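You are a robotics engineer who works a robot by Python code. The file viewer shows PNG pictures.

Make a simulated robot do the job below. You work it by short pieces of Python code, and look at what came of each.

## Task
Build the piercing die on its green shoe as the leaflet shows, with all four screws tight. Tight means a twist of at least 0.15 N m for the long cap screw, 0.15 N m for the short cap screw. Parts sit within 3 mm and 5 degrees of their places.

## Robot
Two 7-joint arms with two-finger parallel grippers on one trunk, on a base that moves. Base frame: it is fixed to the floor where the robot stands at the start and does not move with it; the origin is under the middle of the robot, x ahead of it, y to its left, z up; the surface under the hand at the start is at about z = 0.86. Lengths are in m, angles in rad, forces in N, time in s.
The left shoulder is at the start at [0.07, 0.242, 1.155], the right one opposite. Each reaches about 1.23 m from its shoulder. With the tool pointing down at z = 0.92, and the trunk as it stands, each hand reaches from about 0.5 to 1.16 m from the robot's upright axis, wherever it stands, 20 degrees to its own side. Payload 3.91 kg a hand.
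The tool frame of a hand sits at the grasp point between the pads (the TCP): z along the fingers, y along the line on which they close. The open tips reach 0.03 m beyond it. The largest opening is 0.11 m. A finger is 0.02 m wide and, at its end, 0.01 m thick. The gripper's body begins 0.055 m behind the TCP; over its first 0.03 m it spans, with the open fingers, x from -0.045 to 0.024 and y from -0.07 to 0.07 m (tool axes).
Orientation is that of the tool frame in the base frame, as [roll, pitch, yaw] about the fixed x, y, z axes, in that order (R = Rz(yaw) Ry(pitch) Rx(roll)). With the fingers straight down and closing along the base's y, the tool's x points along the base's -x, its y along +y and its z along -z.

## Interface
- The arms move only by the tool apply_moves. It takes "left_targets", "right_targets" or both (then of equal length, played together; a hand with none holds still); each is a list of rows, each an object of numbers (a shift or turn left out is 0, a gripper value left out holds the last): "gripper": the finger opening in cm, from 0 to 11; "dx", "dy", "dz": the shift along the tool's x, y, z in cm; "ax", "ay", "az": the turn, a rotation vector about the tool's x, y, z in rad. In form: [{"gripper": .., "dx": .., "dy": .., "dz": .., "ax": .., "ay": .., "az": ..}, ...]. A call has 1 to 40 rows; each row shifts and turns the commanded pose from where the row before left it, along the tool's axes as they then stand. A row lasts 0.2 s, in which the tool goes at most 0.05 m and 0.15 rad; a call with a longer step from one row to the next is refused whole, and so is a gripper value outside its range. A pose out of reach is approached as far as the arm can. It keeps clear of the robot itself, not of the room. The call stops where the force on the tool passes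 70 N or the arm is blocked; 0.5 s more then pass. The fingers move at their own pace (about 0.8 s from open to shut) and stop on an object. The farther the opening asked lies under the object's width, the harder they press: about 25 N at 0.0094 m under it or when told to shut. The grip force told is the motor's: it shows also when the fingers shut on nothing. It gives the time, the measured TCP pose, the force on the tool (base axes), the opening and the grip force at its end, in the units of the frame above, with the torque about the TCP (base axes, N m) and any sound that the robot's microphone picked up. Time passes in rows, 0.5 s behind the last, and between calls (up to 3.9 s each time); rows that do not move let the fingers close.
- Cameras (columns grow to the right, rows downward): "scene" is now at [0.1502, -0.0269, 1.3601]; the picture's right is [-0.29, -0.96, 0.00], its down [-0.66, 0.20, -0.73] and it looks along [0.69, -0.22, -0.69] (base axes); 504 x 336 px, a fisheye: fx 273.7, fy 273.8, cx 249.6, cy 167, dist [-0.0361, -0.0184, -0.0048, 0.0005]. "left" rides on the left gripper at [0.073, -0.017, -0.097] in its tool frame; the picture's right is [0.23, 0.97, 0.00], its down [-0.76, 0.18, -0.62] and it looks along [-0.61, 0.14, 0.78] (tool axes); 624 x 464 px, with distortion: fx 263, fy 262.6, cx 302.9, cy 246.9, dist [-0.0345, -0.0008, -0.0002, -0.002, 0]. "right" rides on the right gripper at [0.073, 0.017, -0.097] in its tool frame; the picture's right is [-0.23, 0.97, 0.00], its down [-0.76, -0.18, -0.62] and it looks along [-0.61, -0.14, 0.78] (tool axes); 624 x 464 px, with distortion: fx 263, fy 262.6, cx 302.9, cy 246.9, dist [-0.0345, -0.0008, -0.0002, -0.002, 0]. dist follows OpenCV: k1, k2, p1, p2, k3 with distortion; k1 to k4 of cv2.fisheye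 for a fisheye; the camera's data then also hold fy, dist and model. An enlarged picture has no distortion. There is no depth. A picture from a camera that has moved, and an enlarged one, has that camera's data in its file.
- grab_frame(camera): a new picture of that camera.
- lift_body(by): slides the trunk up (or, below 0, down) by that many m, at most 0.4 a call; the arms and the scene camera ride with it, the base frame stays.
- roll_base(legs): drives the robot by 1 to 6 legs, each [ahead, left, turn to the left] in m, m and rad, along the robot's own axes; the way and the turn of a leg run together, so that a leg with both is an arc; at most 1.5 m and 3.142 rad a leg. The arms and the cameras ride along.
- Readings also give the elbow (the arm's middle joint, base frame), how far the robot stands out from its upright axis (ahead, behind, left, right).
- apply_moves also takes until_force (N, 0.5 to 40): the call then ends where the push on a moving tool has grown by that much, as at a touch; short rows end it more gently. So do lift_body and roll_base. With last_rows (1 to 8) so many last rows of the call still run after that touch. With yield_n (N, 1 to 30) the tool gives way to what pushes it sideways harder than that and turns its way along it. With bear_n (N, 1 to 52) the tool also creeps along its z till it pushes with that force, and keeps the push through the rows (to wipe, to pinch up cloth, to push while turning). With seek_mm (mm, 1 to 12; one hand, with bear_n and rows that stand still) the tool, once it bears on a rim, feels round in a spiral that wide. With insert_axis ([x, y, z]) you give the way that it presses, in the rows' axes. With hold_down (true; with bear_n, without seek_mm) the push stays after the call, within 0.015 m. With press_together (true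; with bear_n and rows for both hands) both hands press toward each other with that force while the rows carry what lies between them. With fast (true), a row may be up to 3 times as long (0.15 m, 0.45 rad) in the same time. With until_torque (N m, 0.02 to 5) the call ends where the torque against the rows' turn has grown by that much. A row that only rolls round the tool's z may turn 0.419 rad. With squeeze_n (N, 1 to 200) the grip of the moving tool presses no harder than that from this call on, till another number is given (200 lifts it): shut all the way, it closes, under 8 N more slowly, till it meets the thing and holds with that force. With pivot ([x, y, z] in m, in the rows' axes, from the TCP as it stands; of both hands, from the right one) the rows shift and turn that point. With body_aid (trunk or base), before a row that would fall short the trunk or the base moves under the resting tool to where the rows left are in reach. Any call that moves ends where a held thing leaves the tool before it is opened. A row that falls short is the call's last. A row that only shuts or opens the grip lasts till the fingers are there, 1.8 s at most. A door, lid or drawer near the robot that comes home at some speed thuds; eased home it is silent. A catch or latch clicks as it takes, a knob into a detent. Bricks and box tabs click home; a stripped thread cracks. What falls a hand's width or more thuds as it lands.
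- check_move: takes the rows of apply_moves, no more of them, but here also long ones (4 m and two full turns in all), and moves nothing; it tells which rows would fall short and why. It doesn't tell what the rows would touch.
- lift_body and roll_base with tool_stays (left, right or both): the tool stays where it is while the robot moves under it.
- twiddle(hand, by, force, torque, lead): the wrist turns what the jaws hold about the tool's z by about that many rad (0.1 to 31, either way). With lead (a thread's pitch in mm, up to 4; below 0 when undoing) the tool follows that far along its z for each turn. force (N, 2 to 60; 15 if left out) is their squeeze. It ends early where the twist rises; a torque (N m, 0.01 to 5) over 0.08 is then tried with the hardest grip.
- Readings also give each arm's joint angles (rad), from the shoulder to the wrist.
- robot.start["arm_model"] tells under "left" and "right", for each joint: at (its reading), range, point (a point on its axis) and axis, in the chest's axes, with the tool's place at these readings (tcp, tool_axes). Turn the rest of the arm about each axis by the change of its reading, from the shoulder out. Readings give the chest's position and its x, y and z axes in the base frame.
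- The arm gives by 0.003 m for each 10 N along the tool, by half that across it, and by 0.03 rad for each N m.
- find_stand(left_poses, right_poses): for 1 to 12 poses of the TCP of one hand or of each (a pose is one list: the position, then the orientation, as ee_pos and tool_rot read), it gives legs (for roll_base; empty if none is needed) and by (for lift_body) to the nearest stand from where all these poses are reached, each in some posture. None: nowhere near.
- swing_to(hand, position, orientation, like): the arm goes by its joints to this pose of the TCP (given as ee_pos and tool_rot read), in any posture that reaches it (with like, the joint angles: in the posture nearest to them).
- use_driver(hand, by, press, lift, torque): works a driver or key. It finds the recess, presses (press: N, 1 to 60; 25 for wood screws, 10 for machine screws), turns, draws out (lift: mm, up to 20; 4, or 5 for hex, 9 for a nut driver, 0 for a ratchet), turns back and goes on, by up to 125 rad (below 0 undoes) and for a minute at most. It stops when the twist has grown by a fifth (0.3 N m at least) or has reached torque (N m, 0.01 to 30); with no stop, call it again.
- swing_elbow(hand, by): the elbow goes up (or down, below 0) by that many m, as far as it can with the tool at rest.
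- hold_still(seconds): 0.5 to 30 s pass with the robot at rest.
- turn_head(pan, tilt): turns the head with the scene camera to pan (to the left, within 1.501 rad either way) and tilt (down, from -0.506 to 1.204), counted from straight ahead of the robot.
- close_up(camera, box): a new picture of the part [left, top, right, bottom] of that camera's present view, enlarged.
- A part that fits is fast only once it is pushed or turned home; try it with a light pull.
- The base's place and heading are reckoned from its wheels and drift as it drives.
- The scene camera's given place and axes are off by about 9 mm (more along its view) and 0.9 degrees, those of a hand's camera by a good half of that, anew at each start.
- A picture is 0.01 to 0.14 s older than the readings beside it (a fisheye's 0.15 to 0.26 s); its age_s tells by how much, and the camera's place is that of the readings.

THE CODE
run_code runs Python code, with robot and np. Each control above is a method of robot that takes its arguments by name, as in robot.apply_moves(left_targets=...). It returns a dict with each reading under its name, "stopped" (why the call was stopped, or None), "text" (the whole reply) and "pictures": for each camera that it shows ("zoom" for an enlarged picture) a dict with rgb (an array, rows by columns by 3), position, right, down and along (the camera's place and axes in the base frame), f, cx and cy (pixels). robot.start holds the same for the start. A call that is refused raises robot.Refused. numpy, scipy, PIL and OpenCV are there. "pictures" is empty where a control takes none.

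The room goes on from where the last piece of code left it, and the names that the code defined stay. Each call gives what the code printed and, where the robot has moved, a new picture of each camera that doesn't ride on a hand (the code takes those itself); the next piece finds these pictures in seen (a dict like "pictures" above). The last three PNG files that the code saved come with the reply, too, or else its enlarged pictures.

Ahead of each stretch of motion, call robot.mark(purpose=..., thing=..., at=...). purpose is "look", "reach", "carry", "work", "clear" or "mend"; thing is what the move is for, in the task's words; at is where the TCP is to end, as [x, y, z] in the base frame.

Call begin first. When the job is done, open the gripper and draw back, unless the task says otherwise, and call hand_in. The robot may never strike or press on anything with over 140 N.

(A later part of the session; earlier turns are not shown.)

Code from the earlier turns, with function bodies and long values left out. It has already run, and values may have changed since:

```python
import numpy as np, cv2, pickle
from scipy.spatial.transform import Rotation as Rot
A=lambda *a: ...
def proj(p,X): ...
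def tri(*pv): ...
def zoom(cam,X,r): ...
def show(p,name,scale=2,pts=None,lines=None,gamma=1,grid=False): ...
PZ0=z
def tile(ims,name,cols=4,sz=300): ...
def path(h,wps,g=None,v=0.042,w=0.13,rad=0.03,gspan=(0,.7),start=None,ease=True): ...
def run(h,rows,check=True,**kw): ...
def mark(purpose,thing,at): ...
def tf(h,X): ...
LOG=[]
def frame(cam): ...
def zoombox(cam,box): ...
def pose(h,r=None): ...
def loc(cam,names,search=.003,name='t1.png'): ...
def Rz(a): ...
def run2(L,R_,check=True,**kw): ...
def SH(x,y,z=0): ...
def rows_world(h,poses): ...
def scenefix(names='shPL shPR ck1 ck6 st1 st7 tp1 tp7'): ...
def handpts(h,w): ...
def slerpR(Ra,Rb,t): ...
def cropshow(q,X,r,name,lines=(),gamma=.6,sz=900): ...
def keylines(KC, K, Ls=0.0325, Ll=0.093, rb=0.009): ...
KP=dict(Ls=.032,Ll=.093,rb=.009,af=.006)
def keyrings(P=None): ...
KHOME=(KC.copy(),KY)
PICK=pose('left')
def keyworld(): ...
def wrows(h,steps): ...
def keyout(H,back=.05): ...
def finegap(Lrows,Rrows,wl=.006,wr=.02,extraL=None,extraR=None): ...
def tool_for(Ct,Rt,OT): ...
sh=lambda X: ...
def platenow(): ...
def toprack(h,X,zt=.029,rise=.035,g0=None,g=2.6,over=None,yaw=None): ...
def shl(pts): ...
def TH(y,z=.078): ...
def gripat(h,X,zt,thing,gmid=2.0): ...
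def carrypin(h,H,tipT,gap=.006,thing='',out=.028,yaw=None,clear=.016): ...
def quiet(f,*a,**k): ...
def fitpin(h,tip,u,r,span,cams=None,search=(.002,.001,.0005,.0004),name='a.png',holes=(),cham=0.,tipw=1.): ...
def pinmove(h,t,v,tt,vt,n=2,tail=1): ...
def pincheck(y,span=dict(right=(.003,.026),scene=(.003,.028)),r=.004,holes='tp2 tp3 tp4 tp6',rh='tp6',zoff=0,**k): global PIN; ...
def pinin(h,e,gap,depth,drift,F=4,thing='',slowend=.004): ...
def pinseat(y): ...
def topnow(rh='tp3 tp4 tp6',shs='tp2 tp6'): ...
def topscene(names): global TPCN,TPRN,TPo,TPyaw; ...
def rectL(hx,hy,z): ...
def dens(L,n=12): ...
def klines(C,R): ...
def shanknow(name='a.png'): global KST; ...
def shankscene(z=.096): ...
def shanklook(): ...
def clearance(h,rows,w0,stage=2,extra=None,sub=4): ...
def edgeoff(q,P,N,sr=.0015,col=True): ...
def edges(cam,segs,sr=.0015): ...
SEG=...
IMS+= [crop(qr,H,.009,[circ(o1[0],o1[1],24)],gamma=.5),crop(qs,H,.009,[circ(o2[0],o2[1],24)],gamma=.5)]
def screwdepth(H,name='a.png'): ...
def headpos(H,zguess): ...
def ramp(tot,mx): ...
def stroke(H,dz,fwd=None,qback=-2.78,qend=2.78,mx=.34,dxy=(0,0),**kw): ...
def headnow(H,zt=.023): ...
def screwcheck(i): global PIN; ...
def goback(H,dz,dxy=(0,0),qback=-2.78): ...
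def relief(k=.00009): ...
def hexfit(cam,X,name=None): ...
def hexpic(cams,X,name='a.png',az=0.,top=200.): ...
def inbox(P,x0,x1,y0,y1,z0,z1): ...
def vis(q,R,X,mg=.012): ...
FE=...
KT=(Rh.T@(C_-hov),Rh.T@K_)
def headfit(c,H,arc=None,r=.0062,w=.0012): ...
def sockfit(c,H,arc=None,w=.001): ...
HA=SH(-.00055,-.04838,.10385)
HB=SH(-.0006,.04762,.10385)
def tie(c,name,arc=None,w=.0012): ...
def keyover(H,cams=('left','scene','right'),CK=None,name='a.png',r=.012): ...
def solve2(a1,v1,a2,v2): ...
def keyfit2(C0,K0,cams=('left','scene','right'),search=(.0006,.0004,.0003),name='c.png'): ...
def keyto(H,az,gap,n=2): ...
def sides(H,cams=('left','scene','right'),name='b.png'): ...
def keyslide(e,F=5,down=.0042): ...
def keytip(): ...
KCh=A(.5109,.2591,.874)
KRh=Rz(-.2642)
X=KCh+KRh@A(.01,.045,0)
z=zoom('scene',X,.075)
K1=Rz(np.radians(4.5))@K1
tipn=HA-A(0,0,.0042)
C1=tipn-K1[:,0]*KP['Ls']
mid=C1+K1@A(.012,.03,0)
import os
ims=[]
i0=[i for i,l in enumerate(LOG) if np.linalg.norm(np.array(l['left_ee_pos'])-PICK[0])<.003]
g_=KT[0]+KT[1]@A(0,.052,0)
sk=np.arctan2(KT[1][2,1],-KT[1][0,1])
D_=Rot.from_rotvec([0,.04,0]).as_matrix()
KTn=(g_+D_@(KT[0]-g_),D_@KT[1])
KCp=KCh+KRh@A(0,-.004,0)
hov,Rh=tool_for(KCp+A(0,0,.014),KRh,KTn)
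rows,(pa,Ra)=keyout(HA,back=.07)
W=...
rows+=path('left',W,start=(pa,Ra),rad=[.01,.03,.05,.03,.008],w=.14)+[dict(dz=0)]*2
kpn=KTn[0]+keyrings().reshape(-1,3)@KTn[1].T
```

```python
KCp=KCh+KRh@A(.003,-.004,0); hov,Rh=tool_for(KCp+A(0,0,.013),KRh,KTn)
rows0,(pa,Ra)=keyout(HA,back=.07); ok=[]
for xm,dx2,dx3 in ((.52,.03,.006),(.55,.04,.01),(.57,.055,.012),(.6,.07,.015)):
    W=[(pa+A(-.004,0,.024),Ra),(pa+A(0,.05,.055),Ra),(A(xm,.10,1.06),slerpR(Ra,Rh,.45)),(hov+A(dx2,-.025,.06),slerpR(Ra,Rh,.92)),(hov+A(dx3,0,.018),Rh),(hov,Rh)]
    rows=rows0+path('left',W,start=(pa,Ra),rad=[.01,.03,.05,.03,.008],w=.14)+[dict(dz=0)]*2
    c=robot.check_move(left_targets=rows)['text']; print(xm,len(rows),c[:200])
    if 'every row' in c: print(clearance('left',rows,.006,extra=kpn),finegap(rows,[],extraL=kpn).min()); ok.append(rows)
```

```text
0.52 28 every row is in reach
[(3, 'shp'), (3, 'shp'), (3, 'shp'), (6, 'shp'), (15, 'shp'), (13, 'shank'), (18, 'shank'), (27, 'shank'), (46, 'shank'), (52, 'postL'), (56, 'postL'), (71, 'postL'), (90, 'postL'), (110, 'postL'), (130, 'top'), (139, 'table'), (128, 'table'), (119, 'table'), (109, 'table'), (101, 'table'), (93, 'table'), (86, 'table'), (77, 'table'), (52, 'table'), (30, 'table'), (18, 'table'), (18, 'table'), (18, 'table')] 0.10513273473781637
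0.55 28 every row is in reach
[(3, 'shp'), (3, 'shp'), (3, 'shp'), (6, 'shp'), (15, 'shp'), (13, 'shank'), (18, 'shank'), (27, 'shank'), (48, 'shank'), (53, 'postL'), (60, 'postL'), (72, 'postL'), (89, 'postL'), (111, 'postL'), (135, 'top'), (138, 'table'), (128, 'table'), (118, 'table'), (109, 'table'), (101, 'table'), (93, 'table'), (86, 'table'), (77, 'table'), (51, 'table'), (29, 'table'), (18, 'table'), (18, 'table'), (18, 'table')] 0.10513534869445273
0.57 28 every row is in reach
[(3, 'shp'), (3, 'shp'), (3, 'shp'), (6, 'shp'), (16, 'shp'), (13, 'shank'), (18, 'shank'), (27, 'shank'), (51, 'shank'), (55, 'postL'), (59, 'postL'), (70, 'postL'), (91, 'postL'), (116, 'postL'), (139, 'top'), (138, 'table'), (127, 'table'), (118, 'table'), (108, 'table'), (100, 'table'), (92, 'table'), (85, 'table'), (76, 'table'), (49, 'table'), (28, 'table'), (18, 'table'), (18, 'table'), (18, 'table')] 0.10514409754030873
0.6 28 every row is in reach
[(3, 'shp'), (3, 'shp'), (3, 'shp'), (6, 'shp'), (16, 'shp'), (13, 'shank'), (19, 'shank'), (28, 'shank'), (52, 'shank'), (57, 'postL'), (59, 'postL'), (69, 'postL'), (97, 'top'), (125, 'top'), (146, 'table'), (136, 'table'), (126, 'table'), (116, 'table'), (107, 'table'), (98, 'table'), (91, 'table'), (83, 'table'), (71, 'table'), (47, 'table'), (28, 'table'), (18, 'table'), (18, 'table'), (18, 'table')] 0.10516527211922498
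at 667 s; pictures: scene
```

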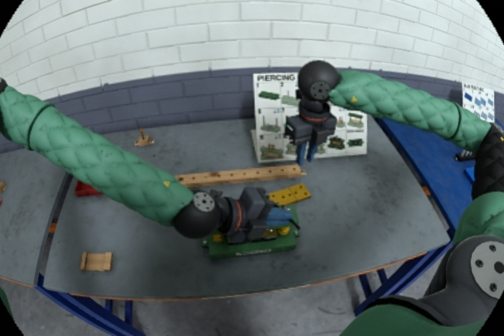

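```python
mark('carry','hex key',hov)
r=run('left',ok[1])
quiet(scenefix,FE['scene'])
KT=KTn; C1,K1=keyworld(); mid=C1+K1@A(.012,.04,0)
tile([cropshow(zoom(c,mid,.075),mid,.07,None,keylines(C1,K1,KP['Ls'],KP['Ll'],KP['rb']),sz=750)[0] for c in ('left','scene')],'b.png',2,750)
print(C1,K1)
```

```text
L p=[0.5106 0.3046 0.9131] yaw=1.4156 lean=(0.5129,0.0886) F=[-0.8, 0.8, -0.3] M=[0.01, 0.0, 0.03] w=0.0054 gf=25.2 q=[ 1.82  1.11 -2.48  2.5  -2.68  1.2  -0.05]
  t=672.8 stopped=None {'left_mean force': [-0.25, 0.21, -0.12], 'right_mean force': [-0.05, -0.76, -0.07], "left joints allow a turn about the tool's z of": [2.967, -3.316]}
pnp scene [-0.12 -0.05 -0.01  0.1  -0.23 -0.  ] res mm {'rk1': 0.17, 'rk2': 0.22, 'rk3': 0.16, 'rk4': 0.07, 'ck1': 0.05, 'ck2': 0.13, 'ck6': 0.08, 'ck7': 0.04}
[0.5104 0.2564 0.8886] [[ 0.9657  0.2595 -0.0021]
 [-0.2595  0.9657 -0.0025]
 [ 0.0014  0.0029  1.    ]]
at 673 s; pictures: scene, b.png
```

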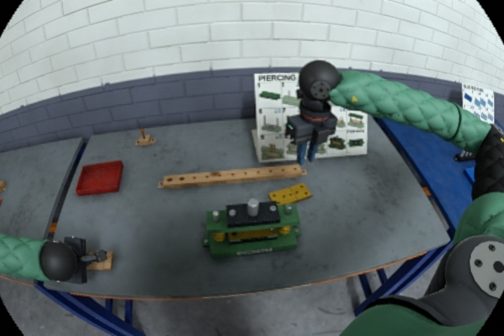

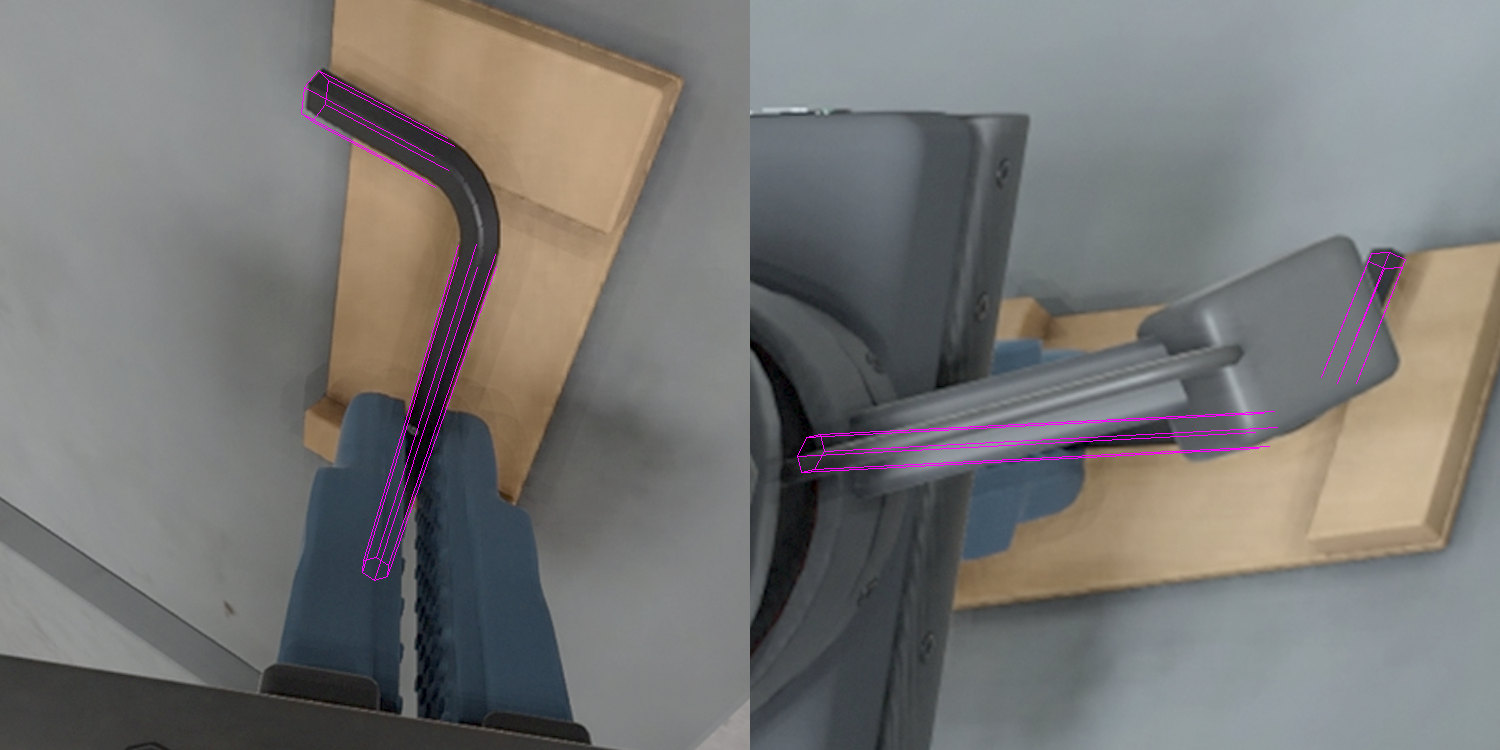

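```python
steps=[A(0,0,-z) for z in (.003,.004,.003,.0015,.0013,.0013,.0013,.0013,.0013)]
mark('carry','hex key',pose('left')[0]-A(0,0,.0146)); r=run('left',wrows('left',steps),until_force=3)
C1,K1=keyworld(); print(C1, 'lowest finger',(pose('left')[0]+handpts('left',.0056)['fing']@pose('left')[1].T)[:,2].min())
mid=C1+K1@A(.012,.04,0)
tile([cropshow(zoom(c,mid,.075),mid,.06,None,[],sz=750)[0] for c in ('left','scene')],'b.png',2,750)
```

```text
L p=[0.5117 0.3056 0.8983] yaw=1.4146 lean=(0.5129,0.0873) F=[0.5, -0.4, 1.8] M=[0.03, -0.01, -0.04] w=0.0054 gf=24.7 q=[ 1.62  1.18 -2.27  2.49 -2.69  1.24 -0.15]
  t=675.0 stopped=stopped in row 8 (left hand): the force on the tool changed by as much as was asked; the commanded pose now lies on the row's line, as far along as the tool got {"left joints allow a turn about the tool's z of": [2.967, -3.316], 'stopped in row 8 (left hand)': "the force on the tool changed by as much as was asked; the commanded pose now lies on the row's line, as far along as the tool got"}
[0.5119 0.2573 0.8739] lowest finger 0.8640323258768059
at 675 s; pictures: scene, b.png
```

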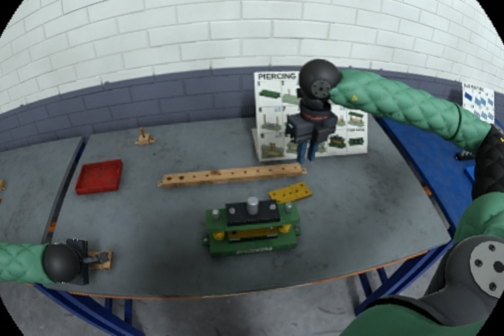

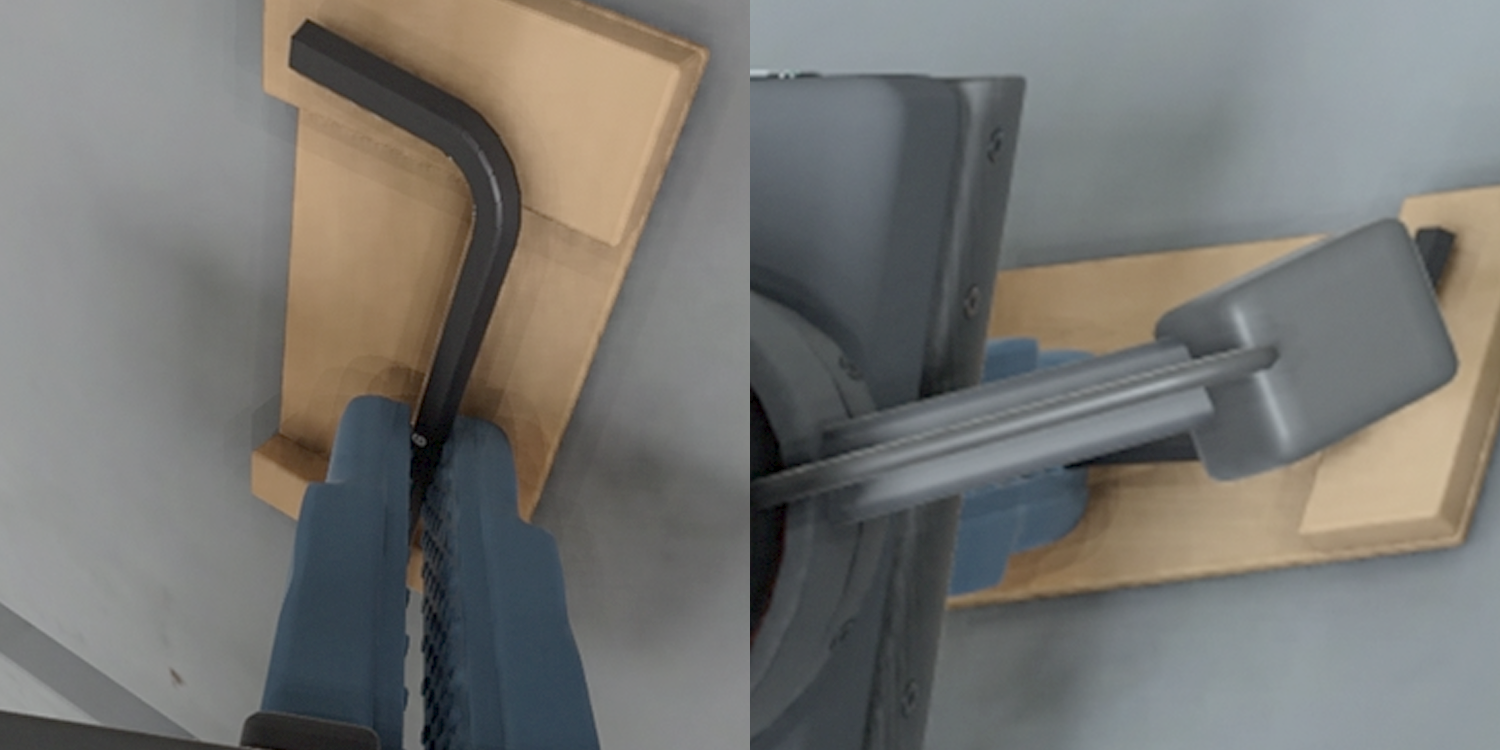

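```python
quiet(loc,'right',FE['right'],name=None)
z=zoom('right',SH(0,0,.06),.14); show(z,'c.png',1.6,gamma=.7)
p,R=pose('left'); pr_,Rr_=pose('right')
e1=p-R[:,2]*.009; e2=e1+A(.001,0,.018); e3=A(.575,.36,1.02)
Lr=[dict(gripper=1.1)]+path('left',[(e1,R),(e2,R),(e2+A(.03,.01,.04),R),(e3,R)],g=7.0,rad=[.004,.008,.02],gspan=(.55,1),v=.03)
Lr=[dict(gripper=1.1)]+rows_world('left',[(p-R[:,2]*.004,R),(e1,R)])+path('left',[(e2,R),(e2+A(.03,.01,.04),R),(e3,R)],start=(e1,R),g=7.0,rad=[.008,.02],gspan=(.5,1),v=.035)
Rr=[dict(dz=0)]+path('right',[(A(.56,-.42,1.13),None)],g=7.0,gspan=(0,1),v=.025)
n=max(len(Lr),len(Rr)); print(robot.check_move(left_targets=Lr+[dict(dz=0)]*(n-len(Lr)),right_targets=Rr+[dict(dz=0)]*(n-len(Rr)))['text'])
mark('clear','hex key',e3); r=run2(Lr+[dict(dz=0)]*2,Rr)
quiet(scenefix,FE['scene'])
X=KCh+KRh@A(.01,.045,0); z=zoom('scene',X,.075); show(z,'a.png',1.4,lines=keylines(KCh,KRh,KP['Ls'],KP['Ll'],KP['rb']),gamma=.7)
z=zoom('scene',SH(0,0,.05),.15); show(z,'b.png',2.2,gamma=.75)
```

```text
pnp right [ 0.03  0.48  0.18 -1.39  0.26 -0.18] res mm {'ck1': 0.02, 'ck2': 0.05, 'ck3': 0.05, 'ck4': 0.05, 'ck5': 0.06, 'ck6': 0.02, 'ck7': 0.04}
every row is in reach
L p=[0.5751 0.3594 1.0185] yaw=1.4136 lean=(0.5130,0.0868) F=[0.4, 1.1, 0.3] M=[0.02, -0.01, 0.03] w=0.0702 gf=0.1 q=[ 1.72  1.35 -2.    2.44 -2.33  1.24 -0.52]
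R p=[ 0.5572 -0.4209  1.1304] yaw=-3.0476 lean=(0.0046,0.0040) F=[0.2, 0.3, 0.4] M=[0.0, -0.05, 0.0] w=0.0695 gf=0.0 q=[ 1.27  1.4  -1.16  2.26 -1.54  1.68  0.76]
  t=678.7 stopped=None {'left_mean force': [0.15, 0.01, -0.19], 'right_mean force': [-0.17, 0.07, -0.02], "left joints allow a turn about the tool's z of": [2.618, -3.491], "right joints allow a turn about the tool's z of": [2.094, -3.665]}
pnp scene [ 0.   -0.06  0.    0.11  0.    0.  ] res mm {'rk1': 0.05, 'rk2': 0.02, 'rk3': 0.14, 'rk4': 0.09, 'ck1': 0.03, 'ck2': 0.04, 'ck6': 0.03, 'ck7': 0.04}
at 679 s; pictures: scene, c.png, a.png, b.png
```

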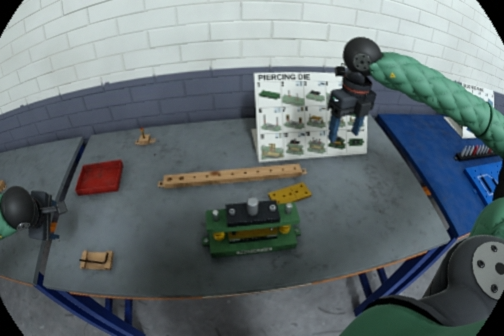

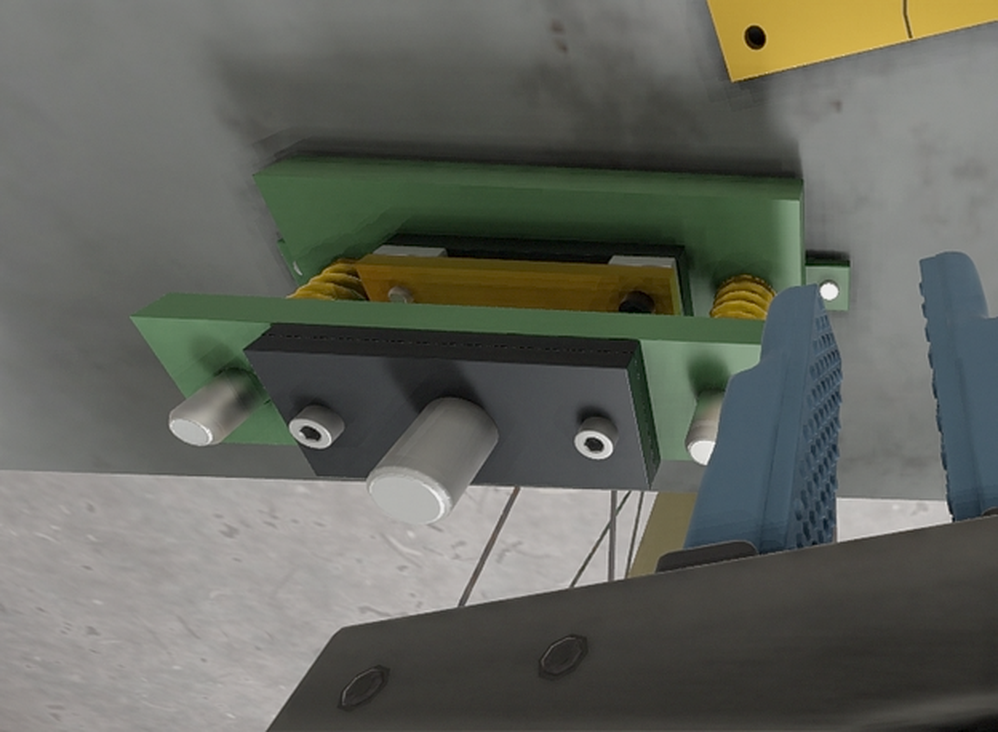

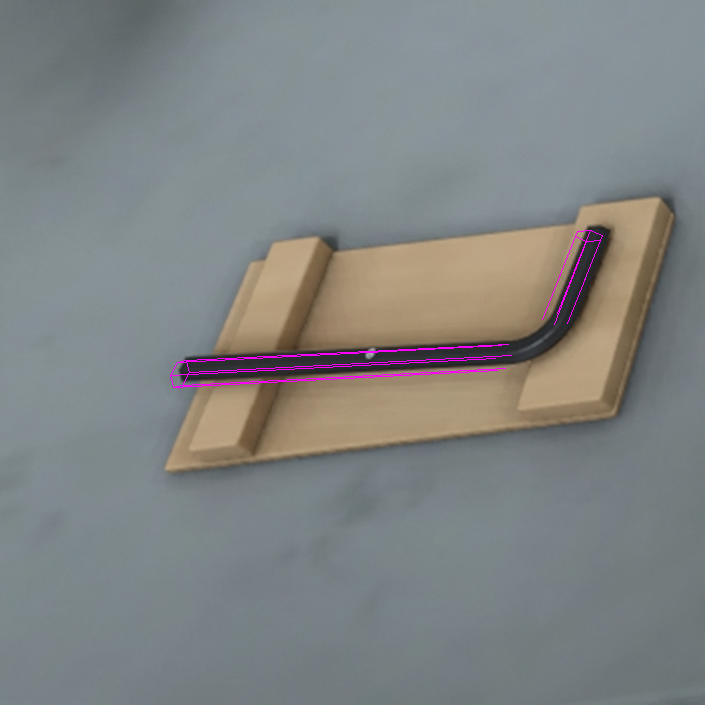

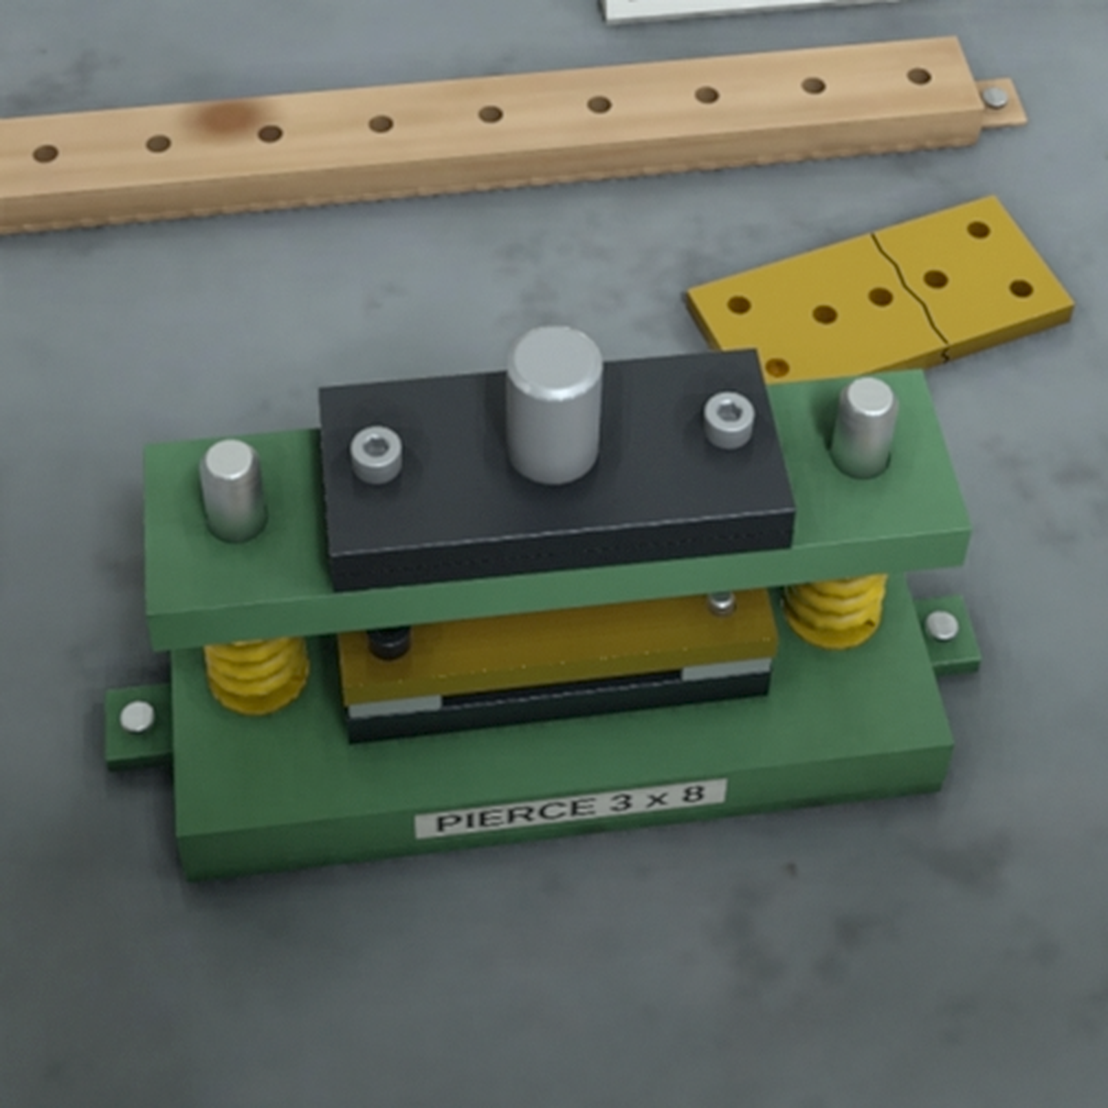

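```python
print({k:float(v) for k,v in edges('scene',SEG,.0025).items()})
IMS.clear()
for H in (HA,HB):
    q1,o1=headfit('scene',H); 
    try:
        q2,o2=headfit('right',H); X,e=tri((q1,proj(q1,o1[0])[0]),(q2,proj(q2,o2[0])[0])); print('head',sh(X).round(2),e)
    except Exception as ex: print(ex)
IMS.clear()
z=zoombox('scene',[285,112,372,164]); show(z,'a.png',2.4,gamma=1.2)
show(frame('scene'),'b.png',2.2,gamma=.85)
```

```text
{'tpBackL': -0.5, 'tpBackR': -1.45, 'tpFrontL': -0.45, 'tpFrontR': -1.5, 'tpEndL': 0.88, 'tpEndR': -0.88, 'spBackL': -0.81, 'spBackR': -1.75, 'spFrontL': -0.57, 'spFrontR': -1.65, 'spEndL': 0.41, 'spEndR': 0.68, 'jointL': -0.13, 'jointR': -1.26}
scene [ -1.23 -48.1  103.85] d 13.08 e 0.07
right [ -1.38 -48.41 103.85] d 12.81 e 0.04
head [ -1.33 -48.23 103.83] [0.17, 0.17]
scene [ -0.75  47.92 103.85] d 13.06 e 0.07
right [ -0.7   47.37 103.85] d 12.98 e 0.07
head [ -0.78  47.79 103.68] [0.18, 0.18]
at 679 s; pictures: a.png, b.png
```

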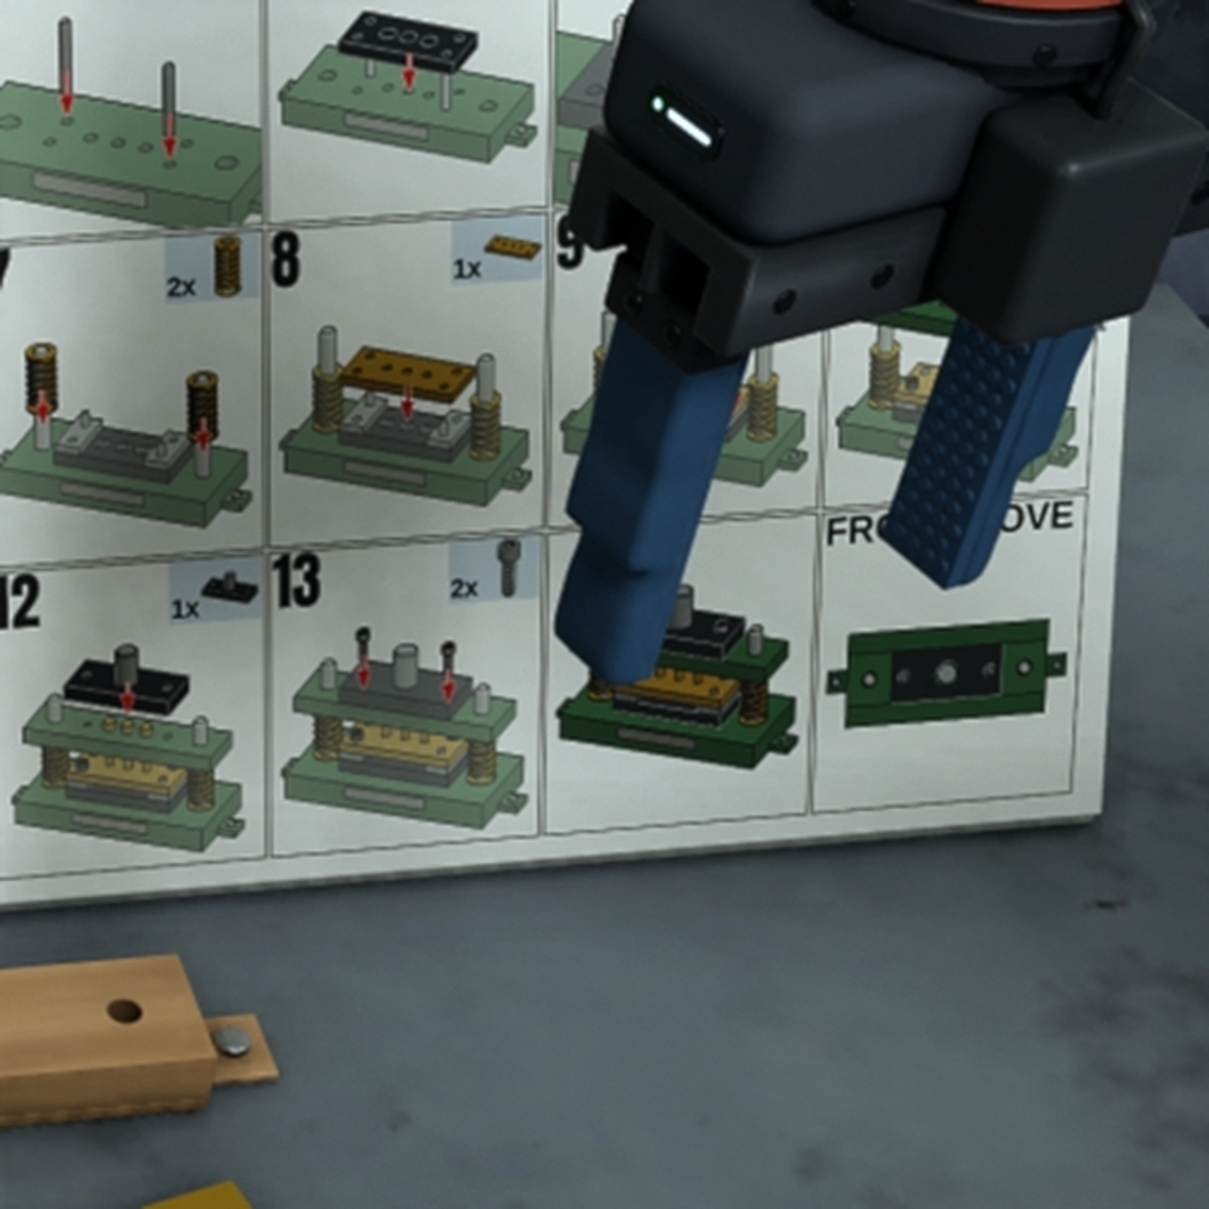

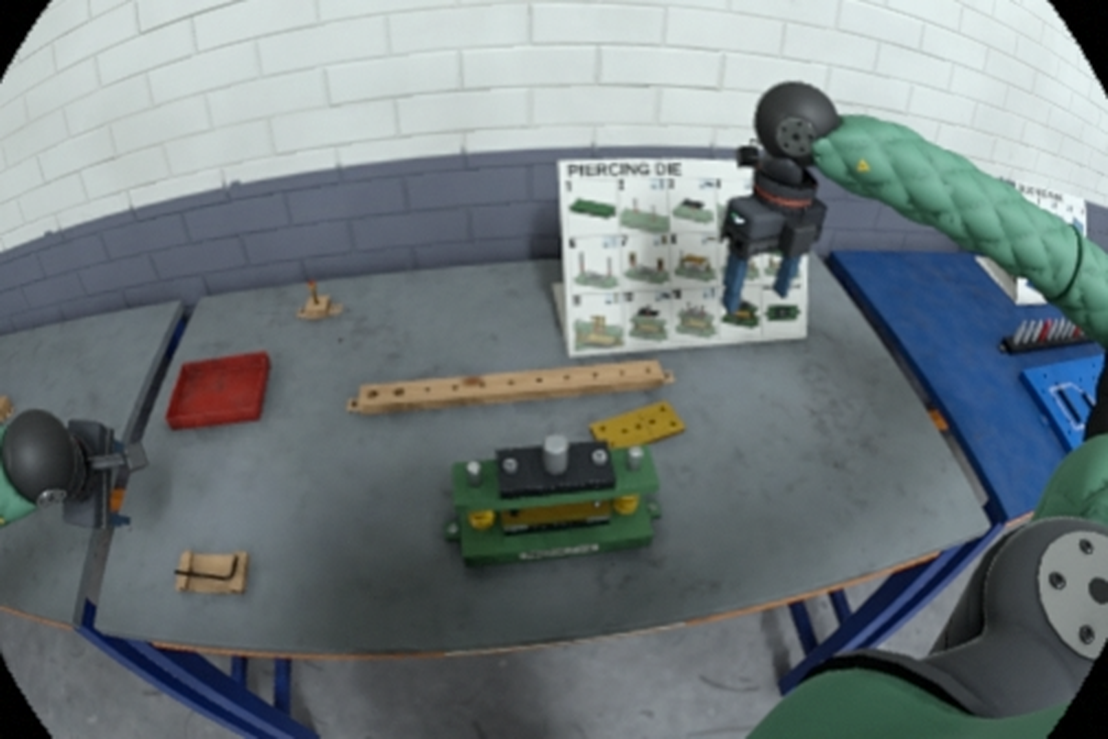

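Request:
hand_in()

```text
Handed in.
```

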